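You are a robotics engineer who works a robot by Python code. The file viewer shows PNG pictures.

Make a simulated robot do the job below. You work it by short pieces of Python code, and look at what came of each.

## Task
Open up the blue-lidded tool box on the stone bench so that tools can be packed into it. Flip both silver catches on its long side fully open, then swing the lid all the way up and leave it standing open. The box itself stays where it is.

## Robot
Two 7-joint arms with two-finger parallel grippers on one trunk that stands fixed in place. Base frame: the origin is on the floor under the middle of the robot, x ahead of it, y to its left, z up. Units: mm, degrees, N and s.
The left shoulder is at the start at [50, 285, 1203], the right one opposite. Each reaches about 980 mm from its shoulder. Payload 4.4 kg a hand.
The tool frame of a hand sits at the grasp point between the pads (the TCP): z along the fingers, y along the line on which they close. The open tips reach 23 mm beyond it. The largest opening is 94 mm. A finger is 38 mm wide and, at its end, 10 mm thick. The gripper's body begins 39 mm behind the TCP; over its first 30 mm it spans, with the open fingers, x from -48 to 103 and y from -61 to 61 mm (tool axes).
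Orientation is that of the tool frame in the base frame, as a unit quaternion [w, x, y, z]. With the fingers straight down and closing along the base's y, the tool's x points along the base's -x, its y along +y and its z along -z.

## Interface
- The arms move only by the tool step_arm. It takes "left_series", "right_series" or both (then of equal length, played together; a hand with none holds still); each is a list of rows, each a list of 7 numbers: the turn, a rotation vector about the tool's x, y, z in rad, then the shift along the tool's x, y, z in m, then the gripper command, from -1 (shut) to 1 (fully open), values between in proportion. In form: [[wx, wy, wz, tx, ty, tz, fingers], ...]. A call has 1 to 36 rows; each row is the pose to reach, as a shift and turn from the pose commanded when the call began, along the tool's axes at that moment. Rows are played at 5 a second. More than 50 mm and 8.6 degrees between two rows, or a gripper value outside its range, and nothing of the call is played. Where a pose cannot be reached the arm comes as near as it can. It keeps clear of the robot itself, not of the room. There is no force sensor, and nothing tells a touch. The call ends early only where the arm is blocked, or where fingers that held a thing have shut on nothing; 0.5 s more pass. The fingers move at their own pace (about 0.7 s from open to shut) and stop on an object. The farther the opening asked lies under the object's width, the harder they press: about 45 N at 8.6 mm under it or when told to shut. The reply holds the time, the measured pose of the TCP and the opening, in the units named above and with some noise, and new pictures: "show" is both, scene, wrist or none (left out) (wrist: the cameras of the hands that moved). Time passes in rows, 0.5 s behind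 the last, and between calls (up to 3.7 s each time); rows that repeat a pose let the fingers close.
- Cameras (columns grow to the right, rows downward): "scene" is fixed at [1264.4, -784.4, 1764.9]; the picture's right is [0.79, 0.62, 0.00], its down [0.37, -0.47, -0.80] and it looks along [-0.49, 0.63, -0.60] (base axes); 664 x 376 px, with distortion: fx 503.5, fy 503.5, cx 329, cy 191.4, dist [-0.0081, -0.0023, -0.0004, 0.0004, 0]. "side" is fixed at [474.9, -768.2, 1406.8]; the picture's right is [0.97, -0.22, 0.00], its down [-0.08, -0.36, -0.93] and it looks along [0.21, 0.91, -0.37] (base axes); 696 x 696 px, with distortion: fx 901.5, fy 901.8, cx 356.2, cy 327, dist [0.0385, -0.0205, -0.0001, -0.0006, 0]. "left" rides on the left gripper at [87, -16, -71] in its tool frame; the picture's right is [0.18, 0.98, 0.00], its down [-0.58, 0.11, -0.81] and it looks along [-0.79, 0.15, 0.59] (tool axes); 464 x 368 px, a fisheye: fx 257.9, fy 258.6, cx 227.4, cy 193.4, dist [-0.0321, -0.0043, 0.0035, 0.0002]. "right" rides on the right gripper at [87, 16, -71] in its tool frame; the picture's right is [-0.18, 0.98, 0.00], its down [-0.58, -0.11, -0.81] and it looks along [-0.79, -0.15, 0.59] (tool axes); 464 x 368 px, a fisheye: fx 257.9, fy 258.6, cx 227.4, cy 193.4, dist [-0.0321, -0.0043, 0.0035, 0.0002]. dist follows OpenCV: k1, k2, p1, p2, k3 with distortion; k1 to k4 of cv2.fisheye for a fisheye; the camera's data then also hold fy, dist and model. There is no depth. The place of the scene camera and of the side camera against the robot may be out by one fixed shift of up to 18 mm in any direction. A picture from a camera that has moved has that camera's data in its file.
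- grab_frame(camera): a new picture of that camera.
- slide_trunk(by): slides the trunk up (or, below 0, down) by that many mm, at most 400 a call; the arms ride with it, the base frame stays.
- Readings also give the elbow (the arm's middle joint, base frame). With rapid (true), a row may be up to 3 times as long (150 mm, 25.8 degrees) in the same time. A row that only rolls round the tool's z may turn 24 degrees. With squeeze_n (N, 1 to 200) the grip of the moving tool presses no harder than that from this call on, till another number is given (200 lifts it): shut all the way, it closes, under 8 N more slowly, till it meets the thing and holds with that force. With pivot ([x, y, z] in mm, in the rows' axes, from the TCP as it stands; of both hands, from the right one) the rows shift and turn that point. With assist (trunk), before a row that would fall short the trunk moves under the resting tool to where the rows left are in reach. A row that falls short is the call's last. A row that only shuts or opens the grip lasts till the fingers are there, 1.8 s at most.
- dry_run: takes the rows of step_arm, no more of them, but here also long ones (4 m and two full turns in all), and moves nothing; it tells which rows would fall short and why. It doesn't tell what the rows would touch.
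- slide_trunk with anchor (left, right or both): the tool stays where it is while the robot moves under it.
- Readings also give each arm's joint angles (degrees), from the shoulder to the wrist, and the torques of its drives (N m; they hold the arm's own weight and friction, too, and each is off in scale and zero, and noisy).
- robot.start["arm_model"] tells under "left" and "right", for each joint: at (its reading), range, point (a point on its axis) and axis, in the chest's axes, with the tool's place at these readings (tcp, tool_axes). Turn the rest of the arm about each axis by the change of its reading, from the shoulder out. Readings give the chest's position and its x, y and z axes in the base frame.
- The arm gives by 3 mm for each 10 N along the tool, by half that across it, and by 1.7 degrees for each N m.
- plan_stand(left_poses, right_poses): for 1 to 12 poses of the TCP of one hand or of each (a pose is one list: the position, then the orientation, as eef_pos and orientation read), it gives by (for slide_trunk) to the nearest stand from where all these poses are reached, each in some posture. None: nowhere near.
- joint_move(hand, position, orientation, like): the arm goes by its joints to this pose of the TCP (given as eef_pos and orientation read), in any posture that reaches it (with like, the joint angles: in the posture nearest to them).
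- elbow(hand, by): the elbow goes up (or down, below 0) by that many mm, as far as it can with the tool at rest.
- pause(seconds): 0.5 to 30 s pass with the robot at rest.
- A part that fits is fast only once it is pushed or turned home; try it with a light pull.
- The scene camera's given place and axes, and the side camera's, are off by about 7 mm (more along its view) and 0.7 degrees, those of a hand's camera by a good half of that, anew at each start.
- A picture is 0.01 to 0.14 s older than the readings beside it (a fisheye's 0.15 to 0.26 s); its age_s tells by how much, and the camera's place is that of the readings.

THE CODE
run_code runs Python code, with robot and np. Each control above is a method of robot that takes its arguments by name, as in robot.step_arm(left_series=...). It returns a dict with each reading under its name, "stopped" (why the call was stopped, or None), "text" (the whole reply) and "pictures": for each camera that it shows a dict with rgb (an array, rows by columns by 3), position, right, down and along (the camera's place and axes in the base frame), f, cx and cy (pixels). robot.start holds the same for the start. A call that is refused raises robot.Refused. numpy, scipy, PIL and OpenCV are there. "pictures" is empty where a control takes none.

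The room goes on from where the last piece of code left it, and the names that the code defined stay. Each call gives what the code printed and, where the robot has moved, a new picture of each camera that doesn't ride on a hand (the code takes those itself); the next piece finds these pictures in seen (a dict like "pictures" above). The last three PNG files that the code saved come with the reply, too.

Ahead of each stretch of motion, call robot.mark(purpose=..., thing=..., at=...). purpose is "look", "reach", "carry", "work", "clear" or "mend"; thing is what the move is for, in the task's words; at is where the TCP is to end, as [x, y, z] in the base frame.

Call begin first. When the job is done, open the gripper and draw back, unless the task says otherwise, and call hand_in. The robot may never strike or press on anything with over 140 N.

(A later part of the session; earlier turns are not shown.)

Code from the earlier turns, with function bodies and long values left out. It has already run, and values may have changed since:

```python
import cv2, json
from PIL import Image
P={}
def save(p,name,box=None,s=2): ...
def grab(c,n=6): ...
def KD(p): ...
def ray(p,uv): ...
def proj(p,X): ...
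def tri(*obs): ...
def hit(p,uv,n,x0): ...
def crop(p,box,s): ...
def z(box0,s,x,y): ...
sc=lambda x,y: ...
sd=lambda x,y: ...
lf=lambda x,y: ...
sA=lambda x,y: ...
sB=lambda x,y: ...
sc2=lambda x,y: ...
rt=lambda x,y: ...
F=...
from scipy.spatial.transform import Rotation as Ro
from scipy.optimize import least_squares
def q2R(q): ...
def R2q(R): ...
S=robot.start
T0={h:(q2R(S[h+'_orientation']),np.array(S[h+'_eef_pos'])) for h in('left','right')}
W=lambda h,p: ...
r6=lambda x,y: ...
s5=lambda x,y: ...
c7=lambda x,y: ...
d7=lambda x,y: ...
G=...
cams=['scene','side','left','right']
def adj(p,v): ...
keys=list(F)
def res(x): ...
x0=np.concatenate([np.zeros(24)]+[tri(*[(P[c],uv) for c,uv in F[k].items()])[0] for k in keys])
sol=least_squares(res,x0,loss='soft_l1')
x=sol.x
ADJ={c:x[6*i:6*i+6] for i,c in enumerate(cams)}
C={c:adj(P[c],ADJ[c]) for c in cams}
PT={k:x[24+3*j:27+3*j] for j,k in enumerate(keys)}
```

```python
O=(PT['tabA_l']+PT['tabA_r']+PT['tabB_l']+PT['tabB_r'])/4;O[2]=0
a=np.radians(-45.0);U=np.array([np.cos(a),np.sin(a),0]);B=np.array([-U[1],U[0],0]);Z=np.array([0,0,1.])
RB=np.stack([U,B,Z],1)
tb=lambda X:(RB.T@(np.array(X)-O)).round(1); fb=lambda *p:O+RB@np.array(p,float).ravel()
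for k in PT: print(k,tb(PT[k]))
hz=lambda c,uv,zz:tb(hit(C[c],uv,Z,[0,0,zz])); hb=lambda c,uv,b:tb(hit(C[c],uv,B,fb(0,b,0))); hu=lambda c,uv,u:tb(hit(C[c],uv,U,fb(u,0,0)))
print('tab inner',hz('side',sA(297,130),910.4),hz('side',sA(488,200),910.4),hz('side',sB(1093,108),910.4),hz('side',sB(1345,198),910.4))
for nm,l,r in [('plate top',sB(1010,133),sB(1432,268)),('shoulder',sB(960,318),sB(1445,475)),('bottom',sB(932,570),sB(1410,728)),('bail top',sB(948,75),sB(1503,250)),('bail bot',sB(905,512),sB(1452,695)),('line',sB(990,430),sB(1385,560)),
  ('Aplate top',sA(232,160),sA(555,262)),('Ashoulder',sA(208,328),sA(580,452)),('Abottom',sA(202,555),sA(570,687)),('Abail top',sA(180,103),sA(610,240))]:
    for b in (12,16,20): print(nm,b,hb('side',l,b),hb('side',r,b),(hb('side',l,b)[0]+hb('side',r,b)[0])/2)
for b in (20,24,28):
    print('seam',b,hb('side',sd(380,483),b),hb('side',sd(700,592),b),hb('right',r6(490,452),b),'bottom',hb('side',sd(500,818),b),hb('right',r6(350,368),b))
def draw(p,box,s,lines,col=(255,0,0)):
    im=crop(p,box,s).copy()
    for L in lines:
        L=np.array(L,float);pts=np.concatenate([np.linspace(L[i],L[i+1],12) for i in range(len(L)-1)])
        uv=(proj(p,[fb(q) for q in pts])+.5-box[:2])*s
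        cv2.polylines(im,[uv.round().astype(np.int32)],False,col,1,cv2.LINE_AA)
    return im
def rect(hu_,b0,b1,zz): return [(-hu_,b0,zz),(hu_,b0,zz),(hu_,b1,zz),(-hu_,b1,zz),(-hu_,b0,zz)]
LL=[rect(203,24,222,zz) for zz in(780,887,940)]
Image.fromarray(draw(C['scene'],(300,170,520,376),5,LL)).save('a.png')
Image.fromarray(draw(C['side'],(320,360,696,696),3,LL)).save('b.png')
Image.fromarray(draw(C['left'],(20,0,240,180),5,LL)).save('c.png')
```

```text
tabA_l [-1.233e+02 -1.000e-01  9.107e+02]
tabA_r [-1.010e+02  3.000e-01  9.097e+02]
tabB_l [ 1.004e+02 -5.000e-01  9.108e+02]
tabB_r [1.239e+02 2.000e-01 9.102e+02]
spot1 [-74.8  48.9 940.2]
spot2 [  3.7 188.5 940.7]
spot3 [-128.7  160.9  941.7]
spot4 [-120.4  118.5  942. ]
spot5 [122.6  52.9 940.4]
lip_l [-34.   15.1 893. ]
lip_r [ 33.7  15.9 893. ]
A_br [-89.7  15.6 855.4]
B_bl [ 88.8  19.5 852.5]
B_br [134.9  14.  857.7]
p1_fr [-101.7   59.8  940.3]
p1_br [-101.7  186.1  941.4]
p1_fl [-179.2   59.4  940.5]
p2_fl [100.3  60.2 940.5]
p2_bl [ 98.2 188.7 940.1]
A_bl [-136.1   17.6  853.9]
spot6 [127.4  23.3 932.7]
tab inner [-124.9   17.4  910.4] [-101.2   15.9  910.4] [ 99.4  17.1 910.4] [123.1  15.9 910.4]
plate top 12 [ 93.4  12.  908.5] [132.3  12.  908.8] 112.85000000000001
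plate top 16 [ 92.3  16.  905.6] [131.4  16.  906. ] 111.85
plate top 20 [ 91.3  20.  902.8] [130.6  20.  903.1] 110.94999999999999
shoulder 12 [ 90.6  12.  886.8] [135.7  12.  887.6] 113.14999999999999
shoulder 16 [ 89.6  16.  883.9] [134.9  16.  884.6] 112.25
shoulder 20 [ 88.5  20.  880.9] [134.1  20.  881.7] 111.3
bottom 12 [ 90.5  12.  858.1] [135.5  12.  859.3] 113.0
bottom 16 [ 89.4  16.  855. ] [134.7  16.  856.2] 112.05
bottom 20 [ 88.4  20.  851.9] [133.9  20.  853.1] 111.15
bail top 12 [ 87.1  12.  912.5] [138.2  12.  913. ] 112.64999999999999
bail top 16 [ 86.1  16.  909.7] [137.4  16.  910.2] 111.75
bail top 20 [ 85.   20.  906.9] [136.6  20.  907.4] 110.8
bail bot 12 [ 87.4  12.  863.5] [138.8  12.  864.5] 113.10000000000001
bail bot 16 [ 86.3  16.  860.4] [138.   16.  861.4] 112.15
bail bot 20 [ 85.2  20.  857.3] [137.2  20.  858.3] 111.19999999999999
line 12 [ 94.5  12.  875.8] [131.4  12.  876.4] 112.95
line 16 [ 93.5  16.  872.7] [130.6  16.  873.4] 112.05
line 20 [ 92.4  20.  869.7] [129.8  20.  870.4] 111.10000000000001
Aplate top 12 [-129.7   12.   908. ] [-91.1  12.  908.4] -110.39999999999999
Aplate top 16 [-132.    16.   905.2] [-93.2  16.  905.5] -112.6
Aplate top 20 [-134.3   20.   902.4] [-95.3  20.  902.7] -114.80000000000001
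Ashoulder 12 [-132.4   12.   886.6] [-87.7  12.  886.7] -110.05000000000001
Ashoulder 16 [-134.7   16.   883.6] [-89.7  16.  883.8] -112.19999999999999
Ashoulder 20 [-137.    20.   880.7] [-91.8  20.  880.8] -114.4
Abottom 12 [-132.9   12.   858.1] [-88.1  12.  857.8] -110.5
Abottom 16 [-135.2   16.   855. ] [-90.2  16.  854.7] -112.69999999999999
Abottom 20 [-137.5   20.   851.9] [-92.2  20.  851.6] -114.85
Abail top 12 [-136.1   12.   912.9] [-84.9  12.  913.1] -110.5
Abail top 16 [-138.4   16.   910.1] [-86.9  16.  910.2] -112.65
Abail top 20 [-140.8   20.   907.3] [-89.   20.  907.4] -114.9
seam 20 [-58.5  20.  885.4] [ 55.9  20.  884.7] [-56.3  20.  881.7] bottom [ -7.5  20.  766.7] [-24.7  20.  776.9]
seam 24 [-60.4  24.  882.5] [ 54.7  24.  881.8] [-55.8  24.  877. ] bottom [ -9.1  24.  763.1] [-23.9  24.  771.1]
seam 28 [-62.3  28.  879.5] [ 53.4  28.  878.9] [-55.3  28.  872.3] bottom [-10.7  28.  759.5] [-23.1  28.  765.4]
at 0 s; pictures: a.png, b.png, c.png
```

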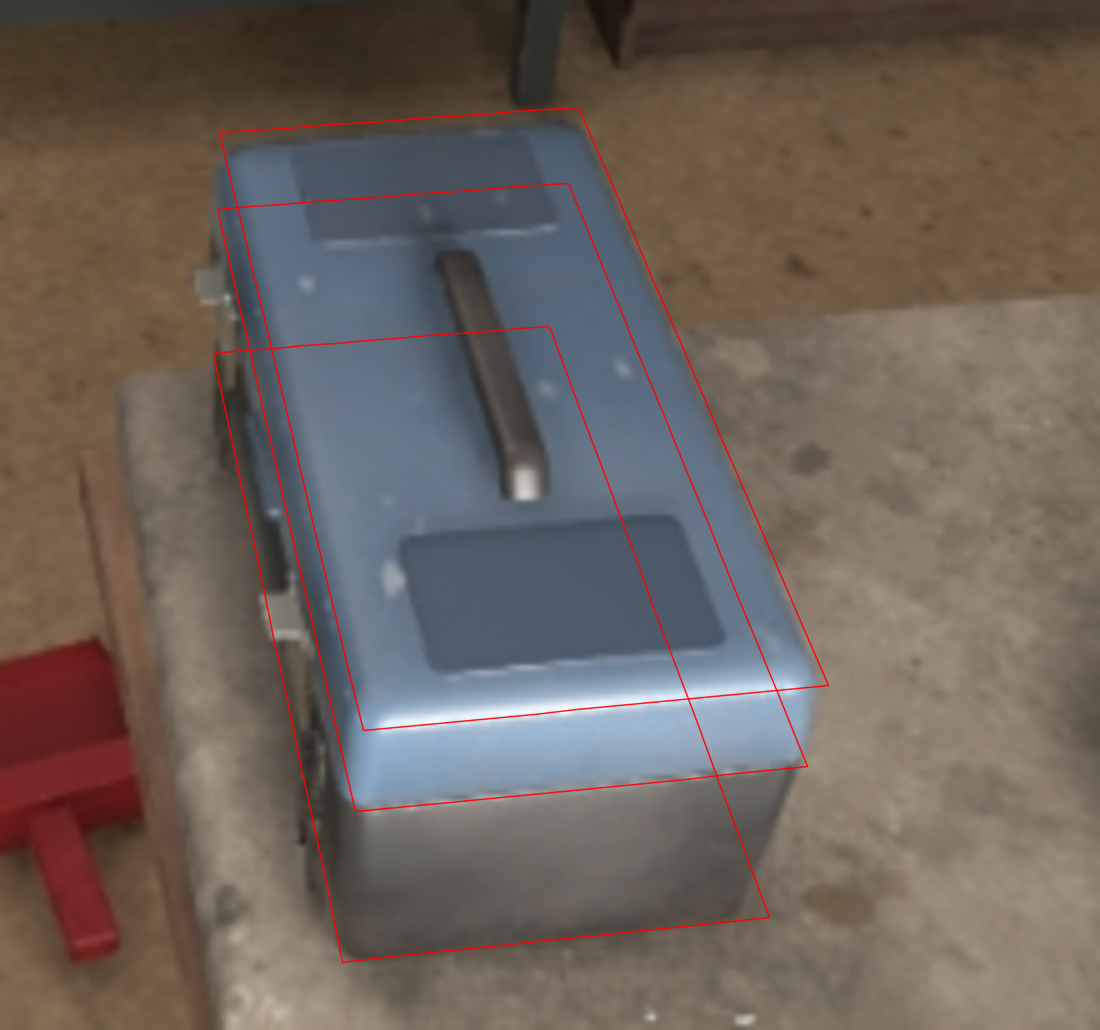

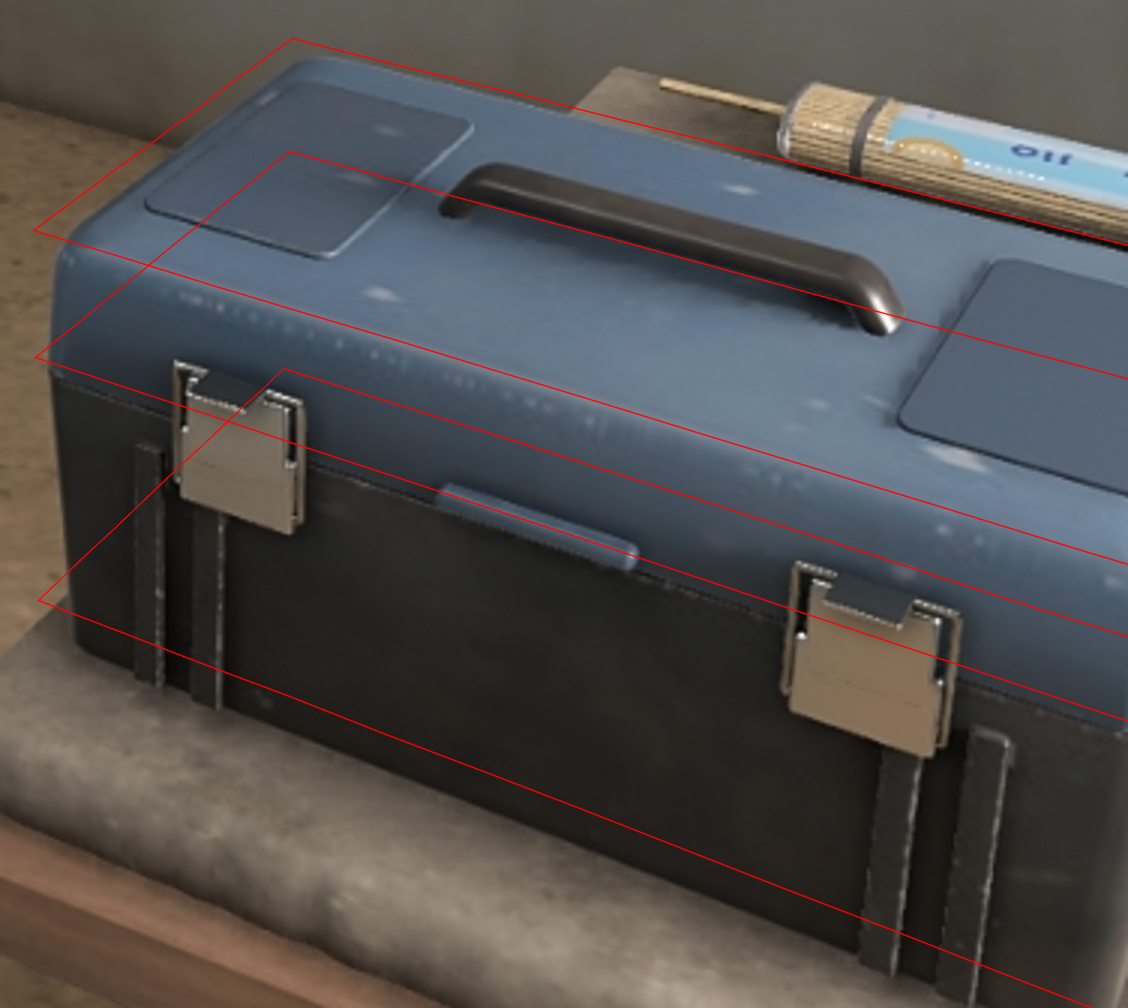

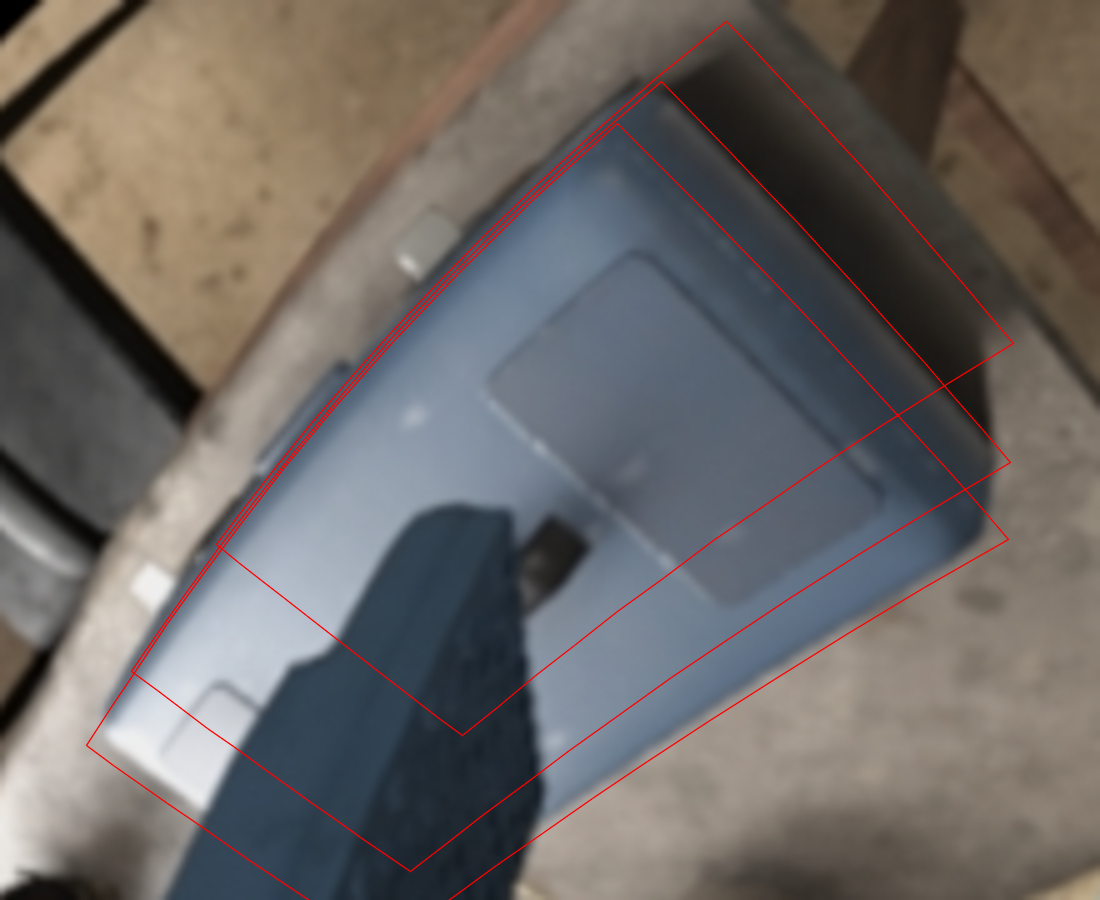

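```python
from scipy.spatial.transform import Slerp
CMD={h:(T0[h][0].copy(),T0[h][1].copy()) for h in T0}
def ori(p,psi=0):
    p=np.radians(p);s=np.radians(psi)
    z0=np.cos(p)*B-np.sin(p)*Z;y=np.sin(p)*B+np.cos(p)*Z
    zt=np.cos(s)*z0+np.sin(s)*U
    return np.stack([np.cross(y,zt),y,zt],1)
def pose(ubz,R,pt): return (R,fb(ubz)-R@np.array(pt,float))
TIP=(0,47,23)
def rows(h,poses,g=1.):
    R0,p0=CMD[h];out=[]
    gs=g if hasattr(g,'__len__') else [g]*len(poses)
    for (R,p),gg in zip(poses,gs):
        out.append([float(v) for v in (*Ro.from_matrix(R0.T@R).as_rotvec(),*(R0.T@(p-p0)/1000),gg)])
    return out
def steps(h,poses):
    ps=[CMD[h]]+list(poses)
    return max(np.linalg.norm(a[1]-b[1]) for a,b in zip(ps,ps[1:])).round(1),max(np.degrees(Ro.from_matrix(a[0].T@b[0]).magnitude()) for a,b in zip(ps,ps[1:])).round(1)
def bez(A,Bp,n,ctrl=(),rot_end=1.):
    pts=[A[1]]+[np.array(c,float) for c in ctrl]+[Bp[1]];sl=Slerp([0,1],Ro.from_matrix([A[0],Bp[0]]))
    tt=np.linspace(0,1,400);Q=[np.tile(q,(400,1)) for q in pts]
    while len(Q)>1: Q=[(1-tt)[:,None]*a+tt[:,None]*b for a,b in zip(Q,Q[1:])]
    Q=Q[0];L=np.r_[0,np.cumsum(np.linalg.norm(np.diff(Q,axis=0),axis=1))];L/=L[-1];out=[]
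    for i in range(1,n+1):
        t=i/n;s=t*t*(3-2*t);tr=min(1,t/rot_end);sr=tr*tr*(3-2*tr)
        out.append((sl(sr).as_matrix(),np.array([np.interp(s,L,Q[:,k]) for k in range(3)])))
    return out
def meas(r,h): return (q2R(r[h+'_orientation']),np.array(r[h+'_eef_pos']))
def go(left=None,right=None,gl=1.,gr=1.,**kw):
    global last
    a={}
    if left: a['left_series']=rows('left',left,gl)
    if right: a['right_series']=rows('right',right,gr)
    r=robot.step_arm(**a,**kw);last=r
    for h,ps in(('left',left),('right',right)):
        if ps:
            m=meas(r,h);CMD[h]=m if r['stopped'] else ps[-1]
            print(h,'stopped',r['stopped'],'err(u,b,z)',(RB.T@(m[1]-ps[-1][1])).round(1),'rot',np.degrees(Ro.from_matrix(ps[-1][0].T@m[0]).as_rotvec()).round(2),'open',r[h+'_opening'],'\n q',r[h+'_joint angles'],'\n tau',r[h+'_joint torques'],'elbow',r[h+'_elbow'],'t',r['t'])
    return r
HA=pose((-112,6,930),ori(60),TIP)
path=bez(CMD['right'],HA,18,[HA[1]+[-15,-15,110]],.9)
print(steps('right',path),HA[1])
more=[pose(q,ori(60),TIP) for q in[(-112,8,908),(-112,-20,860),(-112,-5,835),(-112,-40,900),(112,6,930),(112,-20,860),(112,-5,835)]]
print(robot.dry_run(right_series=rows('right',path+more))['text'])
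```

```text
(np.float64(39.6), np.float64(4.9)) [649.0780069  -25.56476908 926.41858429]
every row is in reach
at 0 s; pictures: scene, side
```

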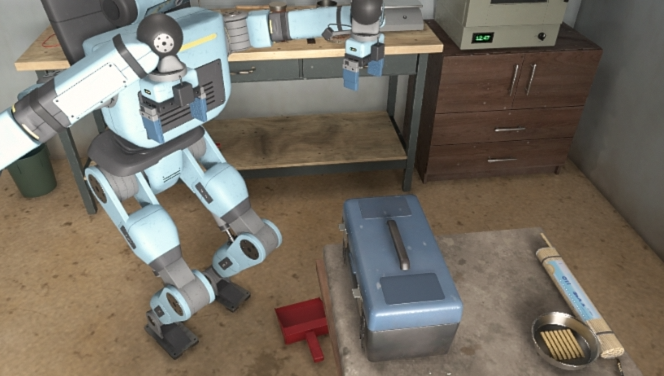

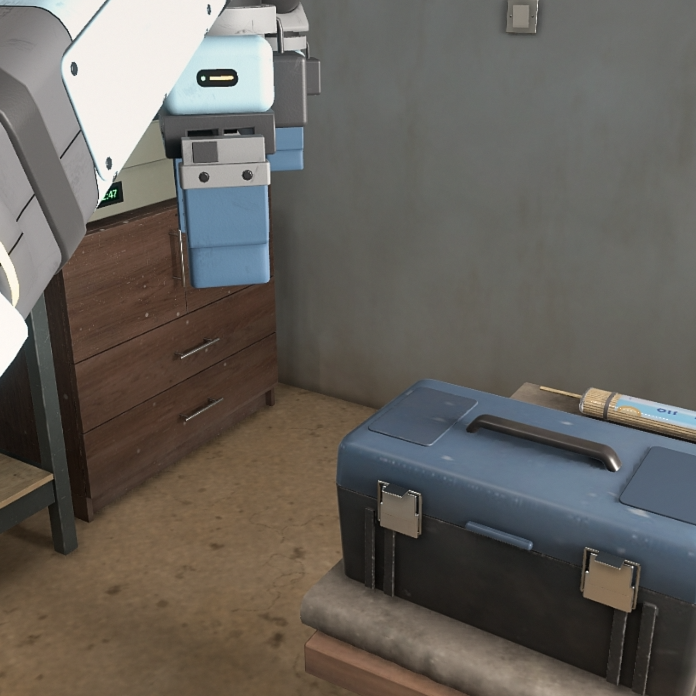

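```python
HA=pose((-112,4,930),ori(60),TIP)
path=bez(CMD['right'],HA,17,[HA[1]+[-20,-20,100]],.9)
print(steps('right',path))
robot.mark(purpose='reach',thing='left silver catch',at=HA[1].tolist())
r=go(right=path)
P1={c:grab(c,4) for c in cams}
Image.fromarray(crop(P1['right'],(0,0,464,368),3)).save('a.png')
Image.fromarray(crop(P1['right'],(220,80,380,240),7)).save('b.png')
Image.fromarray(crop(P1['left'],(20,0,240,180),5)).save('c.png')
```

```text
(np.float64(41.8), np.float64(5.2))
right stopped None err(u,b,z) [ 0.4  0.1 -0.3] rot [0.18 0.06 0.03] open 93.9 
 q [76.0, 25.5, -90.1, 93.4, -116.6, 57.6, -61.9] 
 tau [24.04, 1.04, 6.33, 3.85, -0.44, -0.43, 0.28] elbow [424.5, -445.8, 1110.8] t 3.9
at 4 s; pictures: scene, side, a.png, b.png, c.png
```

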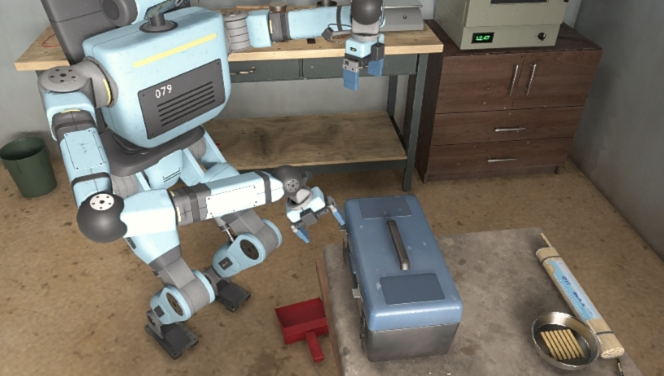

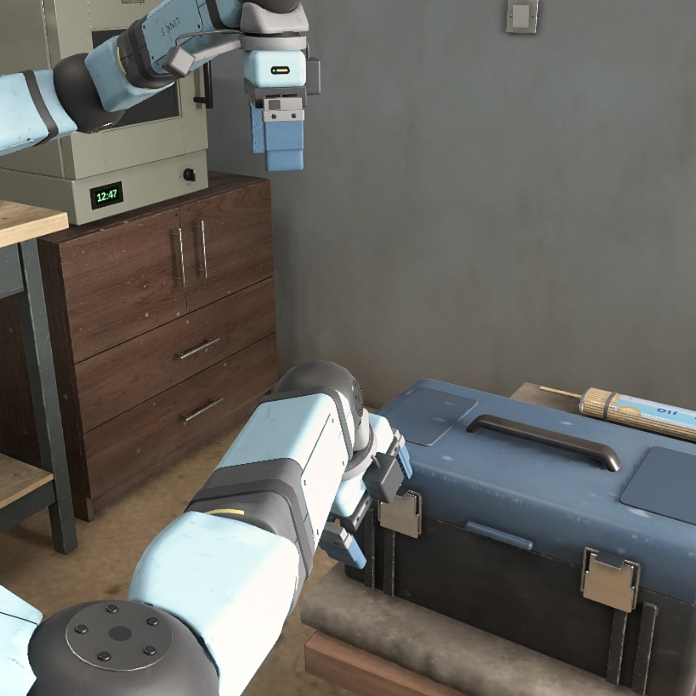

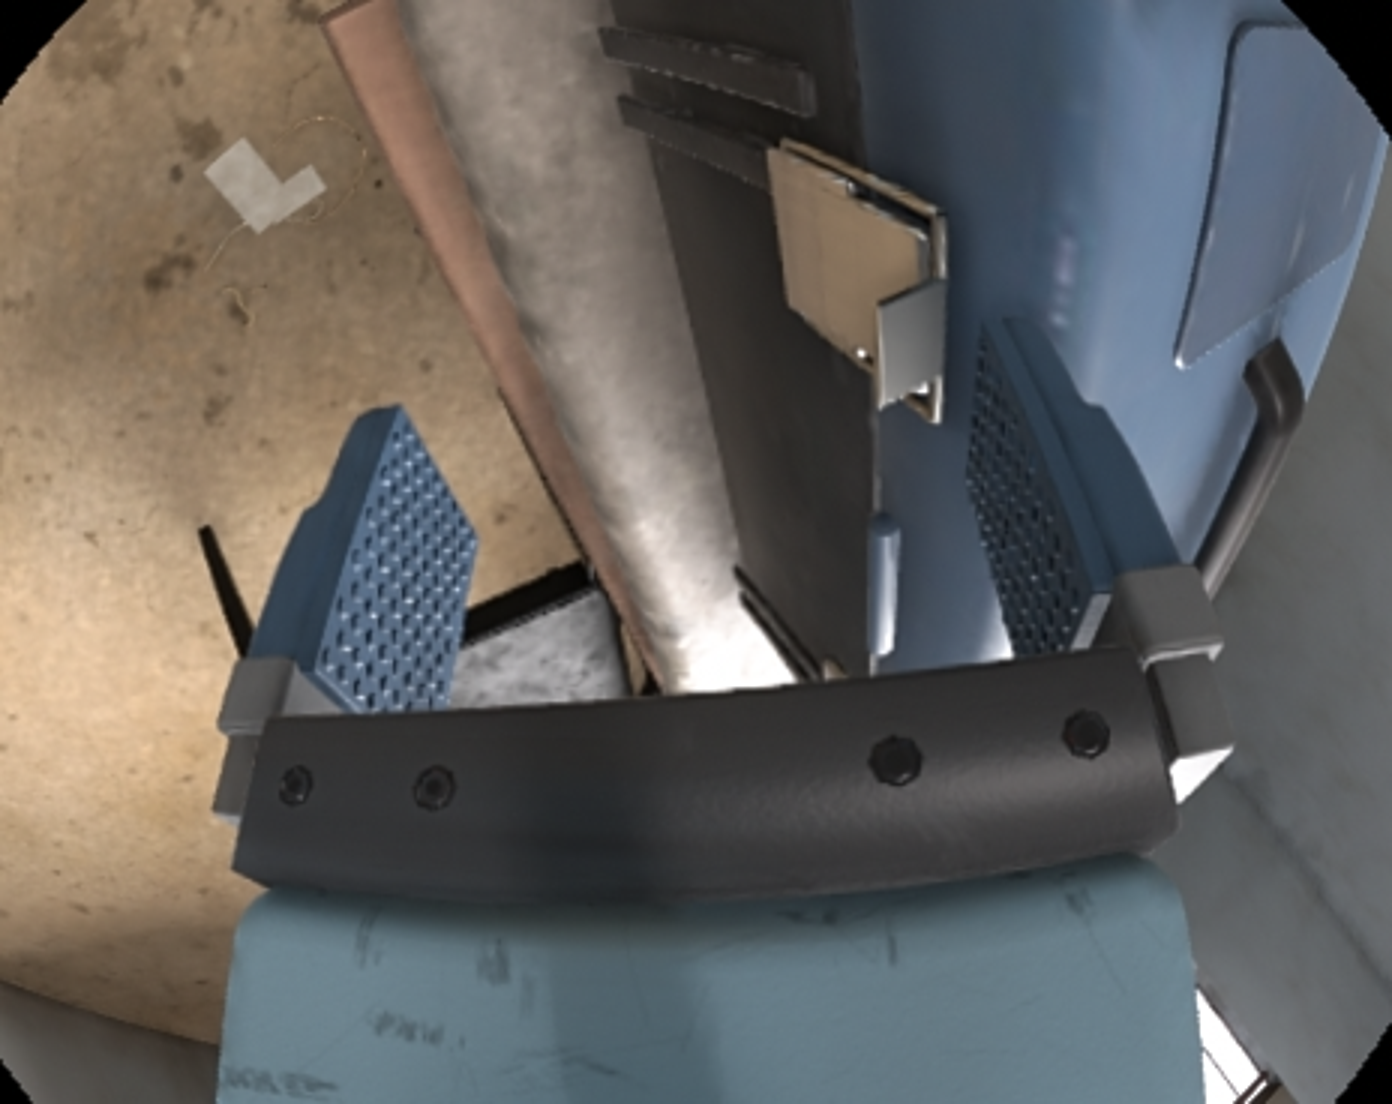

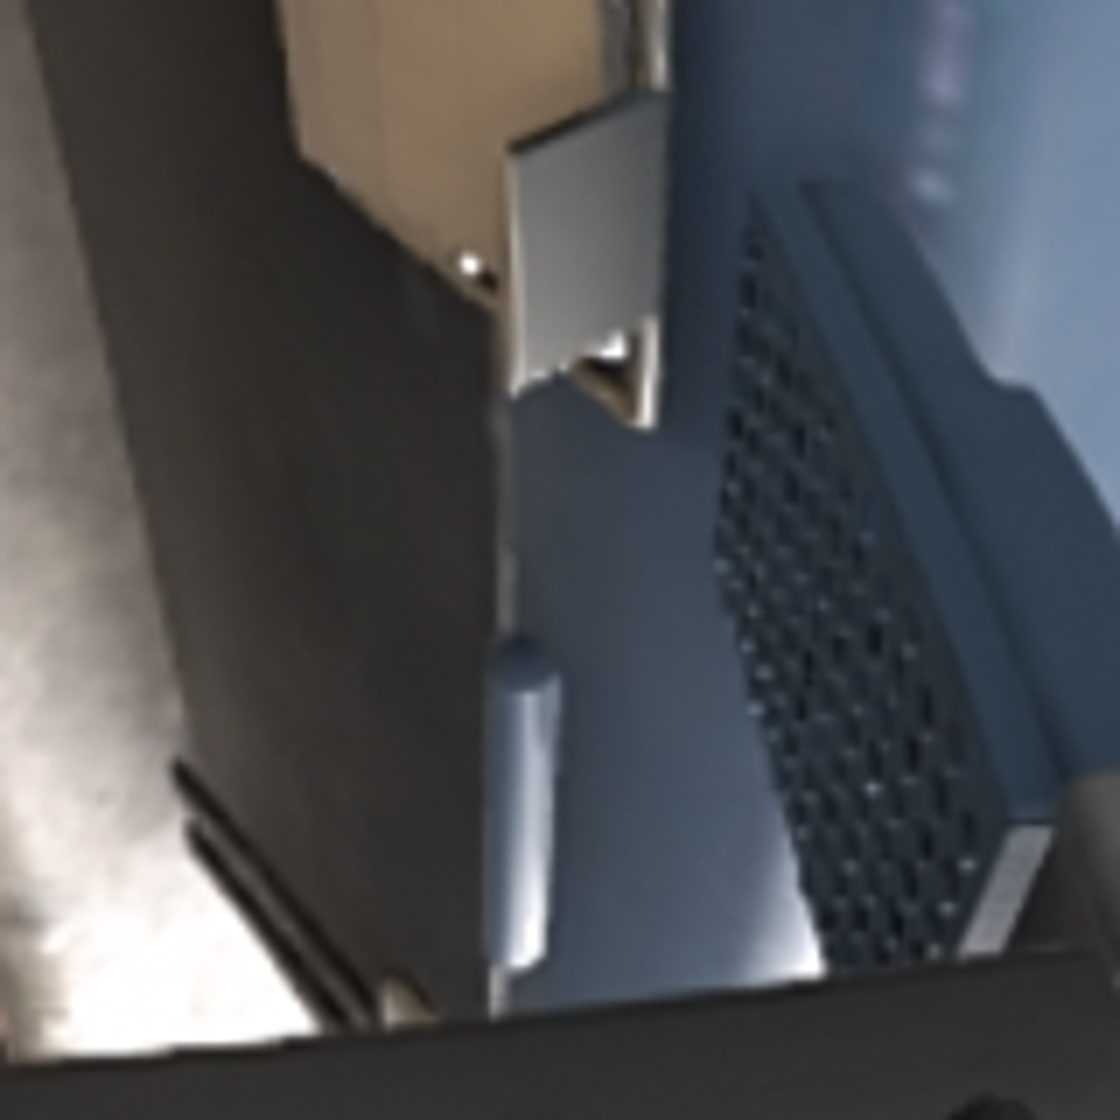

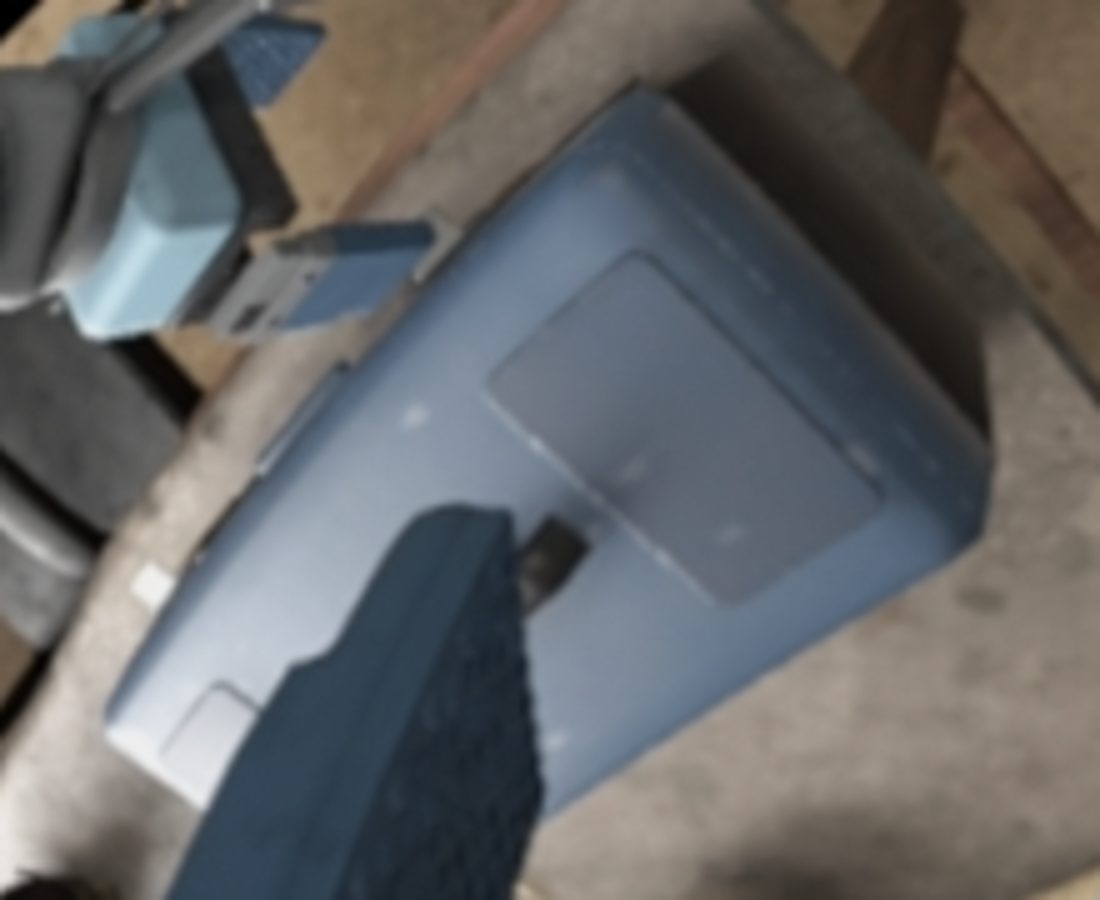

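```python
T1=meas(last,'right')
def handcam(p,h,T,v=None):
    v=ADJ[h] if v is None else v
    D=T[0]@T0[h][0].T
    return adj(p,np.r_[D@v[:3],D@v[3:]])
a3=lambda x,y:z((0,0),3,x,y); b7=lambda x,y:z((220,80),7,x,y)
F['tabA_l']['r1']=b7(510,155);F['tabA_r']['r1']=b7(515,396)
F['tabA_il']=dict(side=sA(297,130),r1=b7(668,88));F['tabA_ir']=dict(side=sA(488,200),r1=b7(658,316))
F['bailA_l']=dict(side=sA(182,100),r1=a3(946,212));F['bailA_r']=dict(side=sA(612,236),r1=b7(655,430))
F['A_bl']['r1']=a3(766,150);F['A_br']['r1']=b7(296,155)
F['p1_fr']['r1']=a3(1172,372);F['p1_fl']['r1']=a3(1233,22)
W1=lambda p:T1[0]@np.array(p,float)+T1[1]
G1=G+[('left',W1([19,55,23]),lf(436,246)),('left',W1([19,47,23]),lf(432,221))]
keys=list(F)
def res(x):
    C={c:adj(P[c],x[6*i:6*i+6]) for i,c in enumerate(cams)};r=[]
    C['r1']=handcam(P1['right'],'right',T1,x[18:24])
    for i,c in enumerate(cams):
        s=(0.5,9) if i<2 else (0.3,2.5)
        r+=list(x[6*i:6*i+3]/s[0])+list(x[6*i+3:6*i+6]/s[1])
    for j,k in enumerate(keys):
        for c,uv in F[k].items(): r+=list((proj(C[c],x[24+3*j:27+3*j])[0]-uv)/0.5)
    for c,X,uv in G: r+=list((proj(C[c],X)[0]-uv)/{'scene':.8,'side':1.5}.get(c,1.5))
    top=[x[26+3*j] for j,k in enumerate(keys) if k in('spot1','spot2','spot5','p1_fr','p1_br','p1_fl','p2_fl','p2_bl')]
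    r+=list((np.array(top)-np.mean(top))/1.)
    return np.array(r)
x0=np.concatenate([x[:24]]+[PT.get(k,PT['tabA_l']) for k in keys])
sol=least_squares(res,x0,loss='soft_l1');x=sol.x
print(x[:24].reshape(4,6).round(2),np.sqrt(np.mean(sol.fun**2)))
ADJ={c:x[6*i:6*i+6] for i,c in enumerate(cams)}
C={c:adj(P[c],ADJ[c]) for c in cams};C['r1']=handcam(P1['right'],'right',T1)
PT={k:x[24+3*j:27+3*j] for j,k in enumerate(keys)}
np.set_printoptions(suppress=True)
for k in PT: print(k,tb(PT[k]))
print('finger',hu('r1',b7(752,188),-131),hu('r1',b7(712,560),-93),tb(W1(TIP)))
print('seam',tri((C['r1'],b7(503,500)),(C['side'],sd(380,483))), hb('r1',b7(503,500),21),hb('r1',a3(858,100),21),hb('side',sd(380,483),21))
Image.fromarray(crop(P1['right'],(245,35,330,150),10)).save('a.png')
```

```text
[[  0.11  -0.4   -0.13  -4.35  -0.94  -1.02]
 [  0.02   0.03  -0.35 -10.79   3.68   4.58]
 [  0.29  -0.06  -0.15   4.85   3.29  -1.88]
 [ -0.14  -0.06  -0.1   -1.82  -1.08  -0.3 ]] 0.6318501453962971
tabA_l [-123.6    0.8  910.5]
tabA_r [-100.2    0.1  911.1]
tabB_l [100.2  -0.3 911.4]
tabB_r [123.8   0.4 910.8]
spot1 [-74.6  49.2 940.7]
spot2 [  3.9 188.6 941.3]
spot3 [-128.3  161.   942.3]
spot4 [-120.1  118.8  942.5]
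spot5 [122.4  53.1 940.9]
lip_l [-33.9  15.5 893.6]
lip_r [ 33.7  16.2 893.6]
A_br [-89.3  15.3 856.4]
B_bl [ 88.8  19.1 853.6]
B_br [134.9  13.4 858.9]
p1_fr [-101.4   60.   940.8]
p1_br [-101.3  186.2  942. ]
p1_fl [-179.3   59.9  940.4]
p2_fl [100.2  60.4 941. ]
p2_bl [ 98.2 188.9 940.6]
A_bl [-134.    15.   857.2]
spot6 [127.4  23.2 933.3]
tabA_il [-124.2   16.6  911.5]
tabA_ir [-100.9   16.2  911.5]
bailA_l [-137.9   16.5  911.2]
bailA_r [-86.8  16.9 911.3]
finger [-131.     4.4  931.6] [-93.    5.5 930.4] [-111.6    4.1  929.5]
seam (array([733.3, -18.4, 887.2]), [0.1, 0.1]) [-53.3  21.  883.8] [-151.1   21.   883.7] [-58.7  21.  885.5]
at 4 s; pictures: a.png
```

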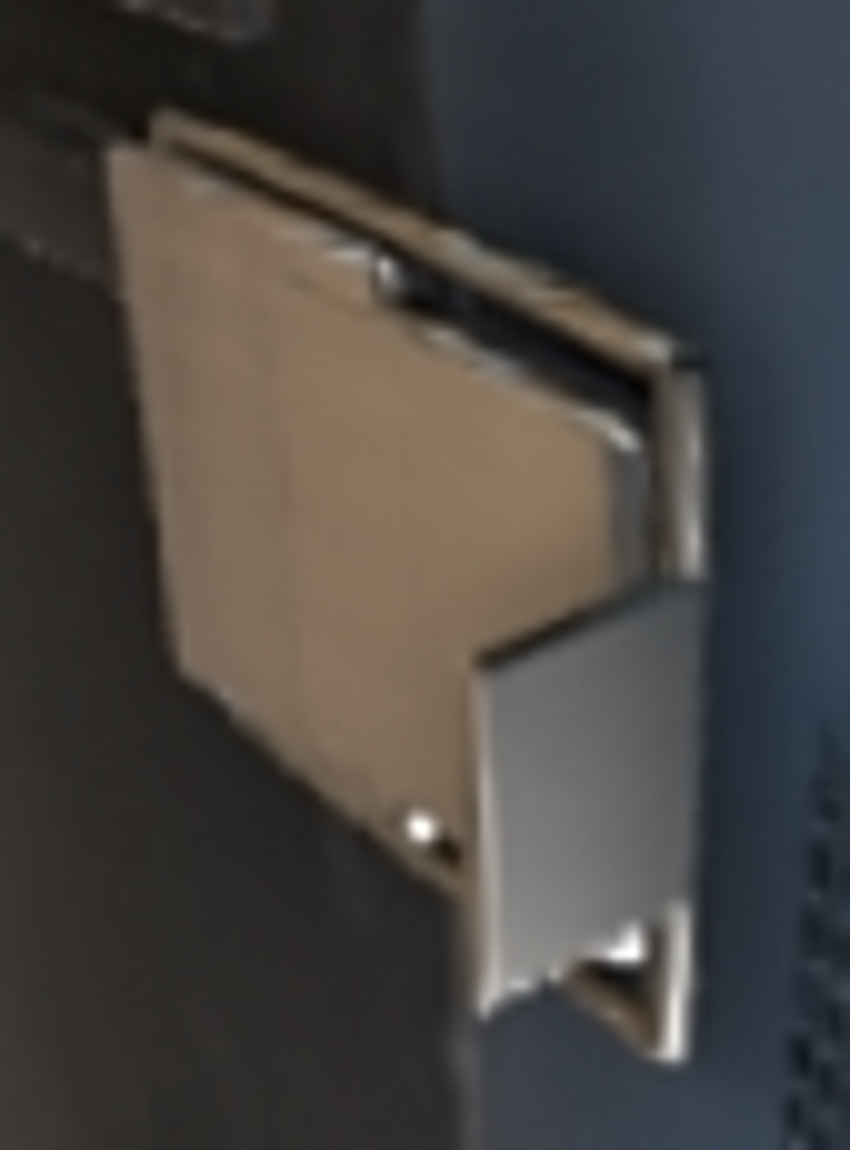

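```python
PV=np.array([16.5,862.])
def arc(u,ang,r): a=np.radians(ang); return (u,PV[0]-r*np.sin(a),PV[1]+r*np.cos(a))
uA=-112.3
pts=[(uA,5.5,926),(uA,8,919),(uA,9,912)]+[arc(uA,a_,46) for a_ in(11,17,24,32,40,48)]
path=[pose(q,ori(60),TIP) for q in pts]
robot.mark(purpose='work',thing='left silver catch',at=path[-1][1].tolist())
r=go(right=path)
def look():
    global P2
    P2={c:grab(c,3) for c in cams}
    Image.fromarray(crop(P2['right'],(130,0,400,240),4)).save('a.png')
look()
Image.fromarray(np.hstack([crop(P2['side'],(320,450,440,570),6),crop(P2['scene'],(295,195,375,275),9)])).save('b.png')
```

```text
right stopped None err(u,b,z) [-1.5 -3.8  2.7] rot [-0.67 -0.09 -0.03] open 93.8 
 q [73.6, 28.0, -92.4, 95.8, -120.5, 54.2, -59.9] 
 tau [20.4, 0.28, 5.13, 2.45, -0.18, -0.52, 0.26] elbow [417.2, -461.6, 1094.8] t 6.1
at 6 s; pictures: scene, side, a.png, b.png
```

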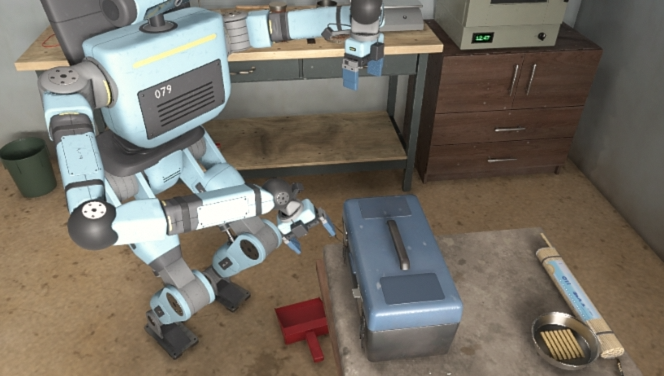

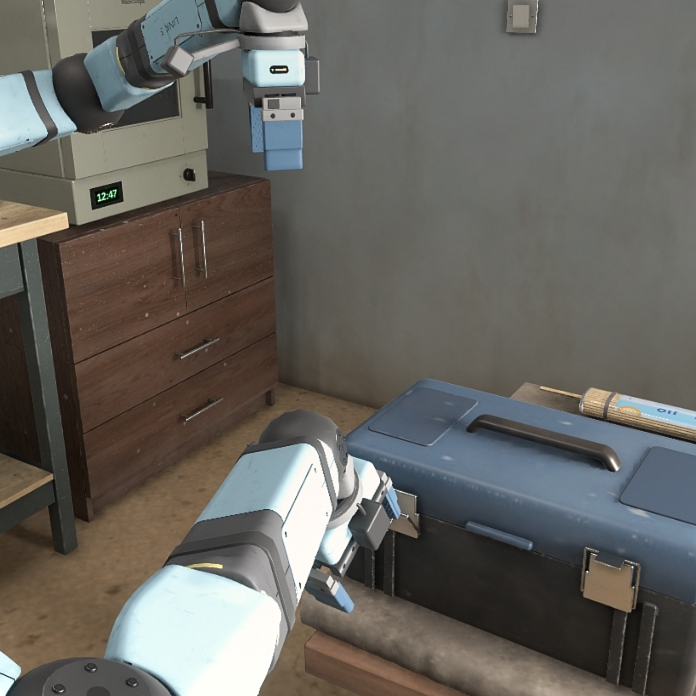

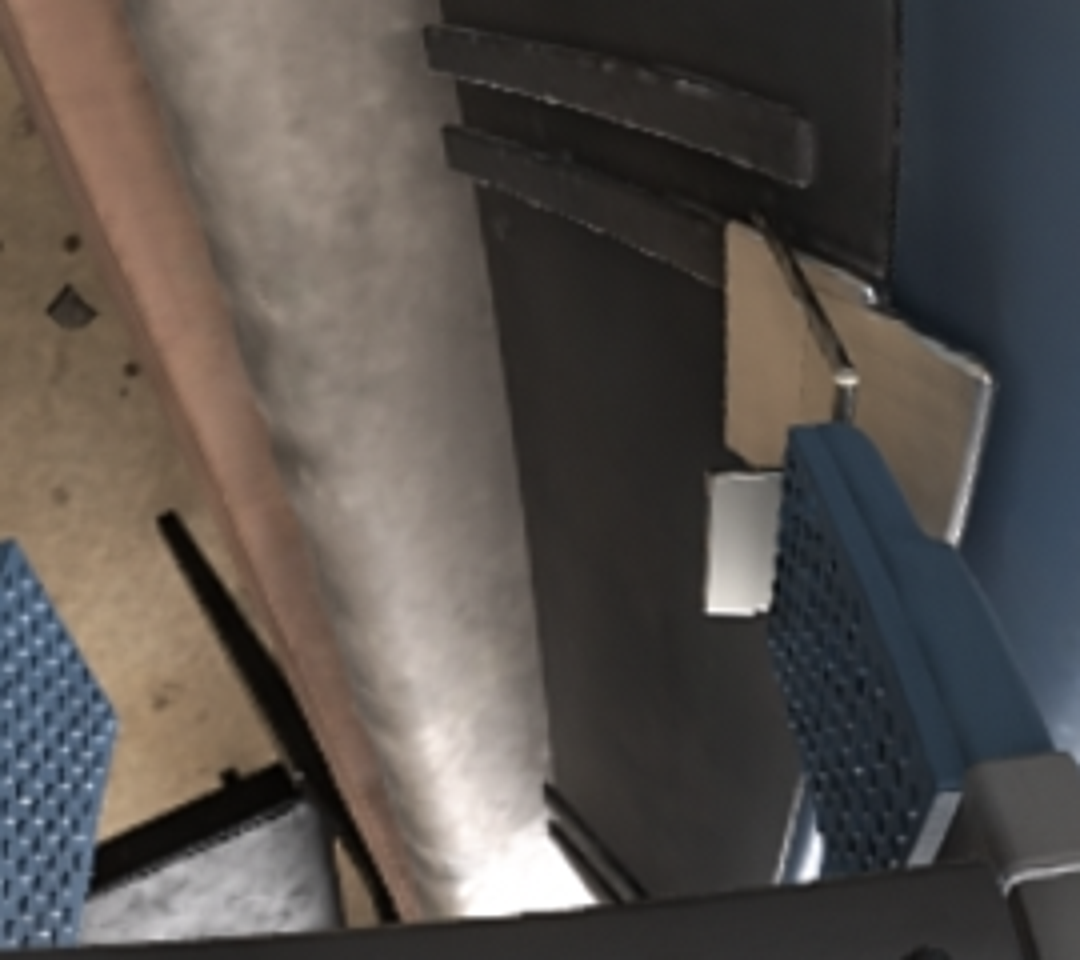

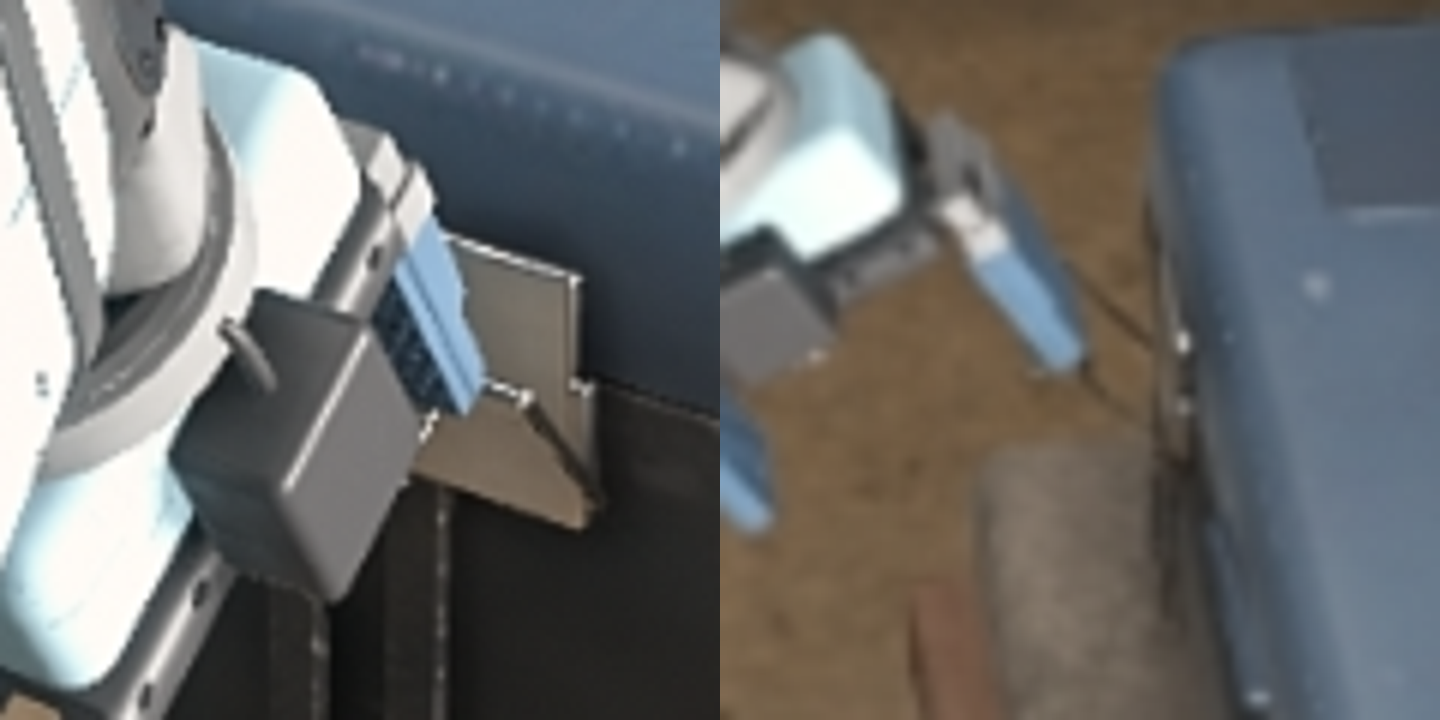

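```python
T2=meas(last,'right');C['r2']=handcam(P2['right'],'right',T2)
a4=lambda x,y:z((130,0),4,x,y); s6=lambda x,y:z((320,450),6,x,y)
def pol(q): d=np.array(q[1:])-PV; return q,round(float(np.degrees(np.arctan2(-d[0],d[1]))),1),round(float(np.hypot(*d)),1)
print('corner',pol(hu('r2',a4(848,375),-137)),pol(hu('side',s6(526,398),-87.7)))
print('pivot',hu('r2',a4(757,216),-137),hu('side',s6(598,503),-87.7))
print('tab',pol(hu('r2',a4(707,474),-124)),pol(hu('r2',a4(706,612),-100.5)))
for t in [(0,47,23),(0,55,23)]: print(pol(tb(T2[0]@np.array(t)+T2[1])))
```

```text
corner (array([-137. ,  -11.9,  897.2]), 38.9, 45.2) (array([-87.7,  -9.9, 898.3]), 36.0, 44.9)
pivot [-137.    13.8  858.5] [-87.7  17.8 861.3]
tab (array([-124. ,  -26.8,  888.8]), 58.2, 50.9) (array([-100.5,  -26.6,  889.3]), 57.6, 51.0)
(array([-113.8,  -21.5,  896.1]), 48.1, 51.1)
(array([-113.8,  -14.6,  900.2]), 39.2, 49.3)
at 6 s; pictures: none, as the robot has not moved
```

```python
pts=[arc(uA,45,52),arc(uA+4,36,52),arc(uA+7,34,46)]+[arc(uA+8,a_,44) for a_ in(42,52,62,71,78)]
path=[pose(q,ori(60),TIP) for q in pts]
robot.mark(purpose='work',thing='left silver catch',at=path[-1][1].tolist())
r=go(right=path)
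look()
Image.fromarray(np.hstack([crop(P2['side'],(320,460,440,580),6),crop(P2['scene'],(295,205,375,285),9)])).save('b.png')
```

```text
right stopped None err(u,b,z) [-0.4 -0.1 -1. ] rot [0.16 0.02 0.17] open 93.9 
 q [72.0, 28.5, -93.1, 94.6, -121.0, 52.9, -61.1] 
 tau [23.97, 1.69, 6.56, 4.12, -0.29, -0.51, 0.17] elbow [410.1, -467.0, 1085.4] t 8.2
at 8 s; pictures: scene, side, a.png, b.png
```

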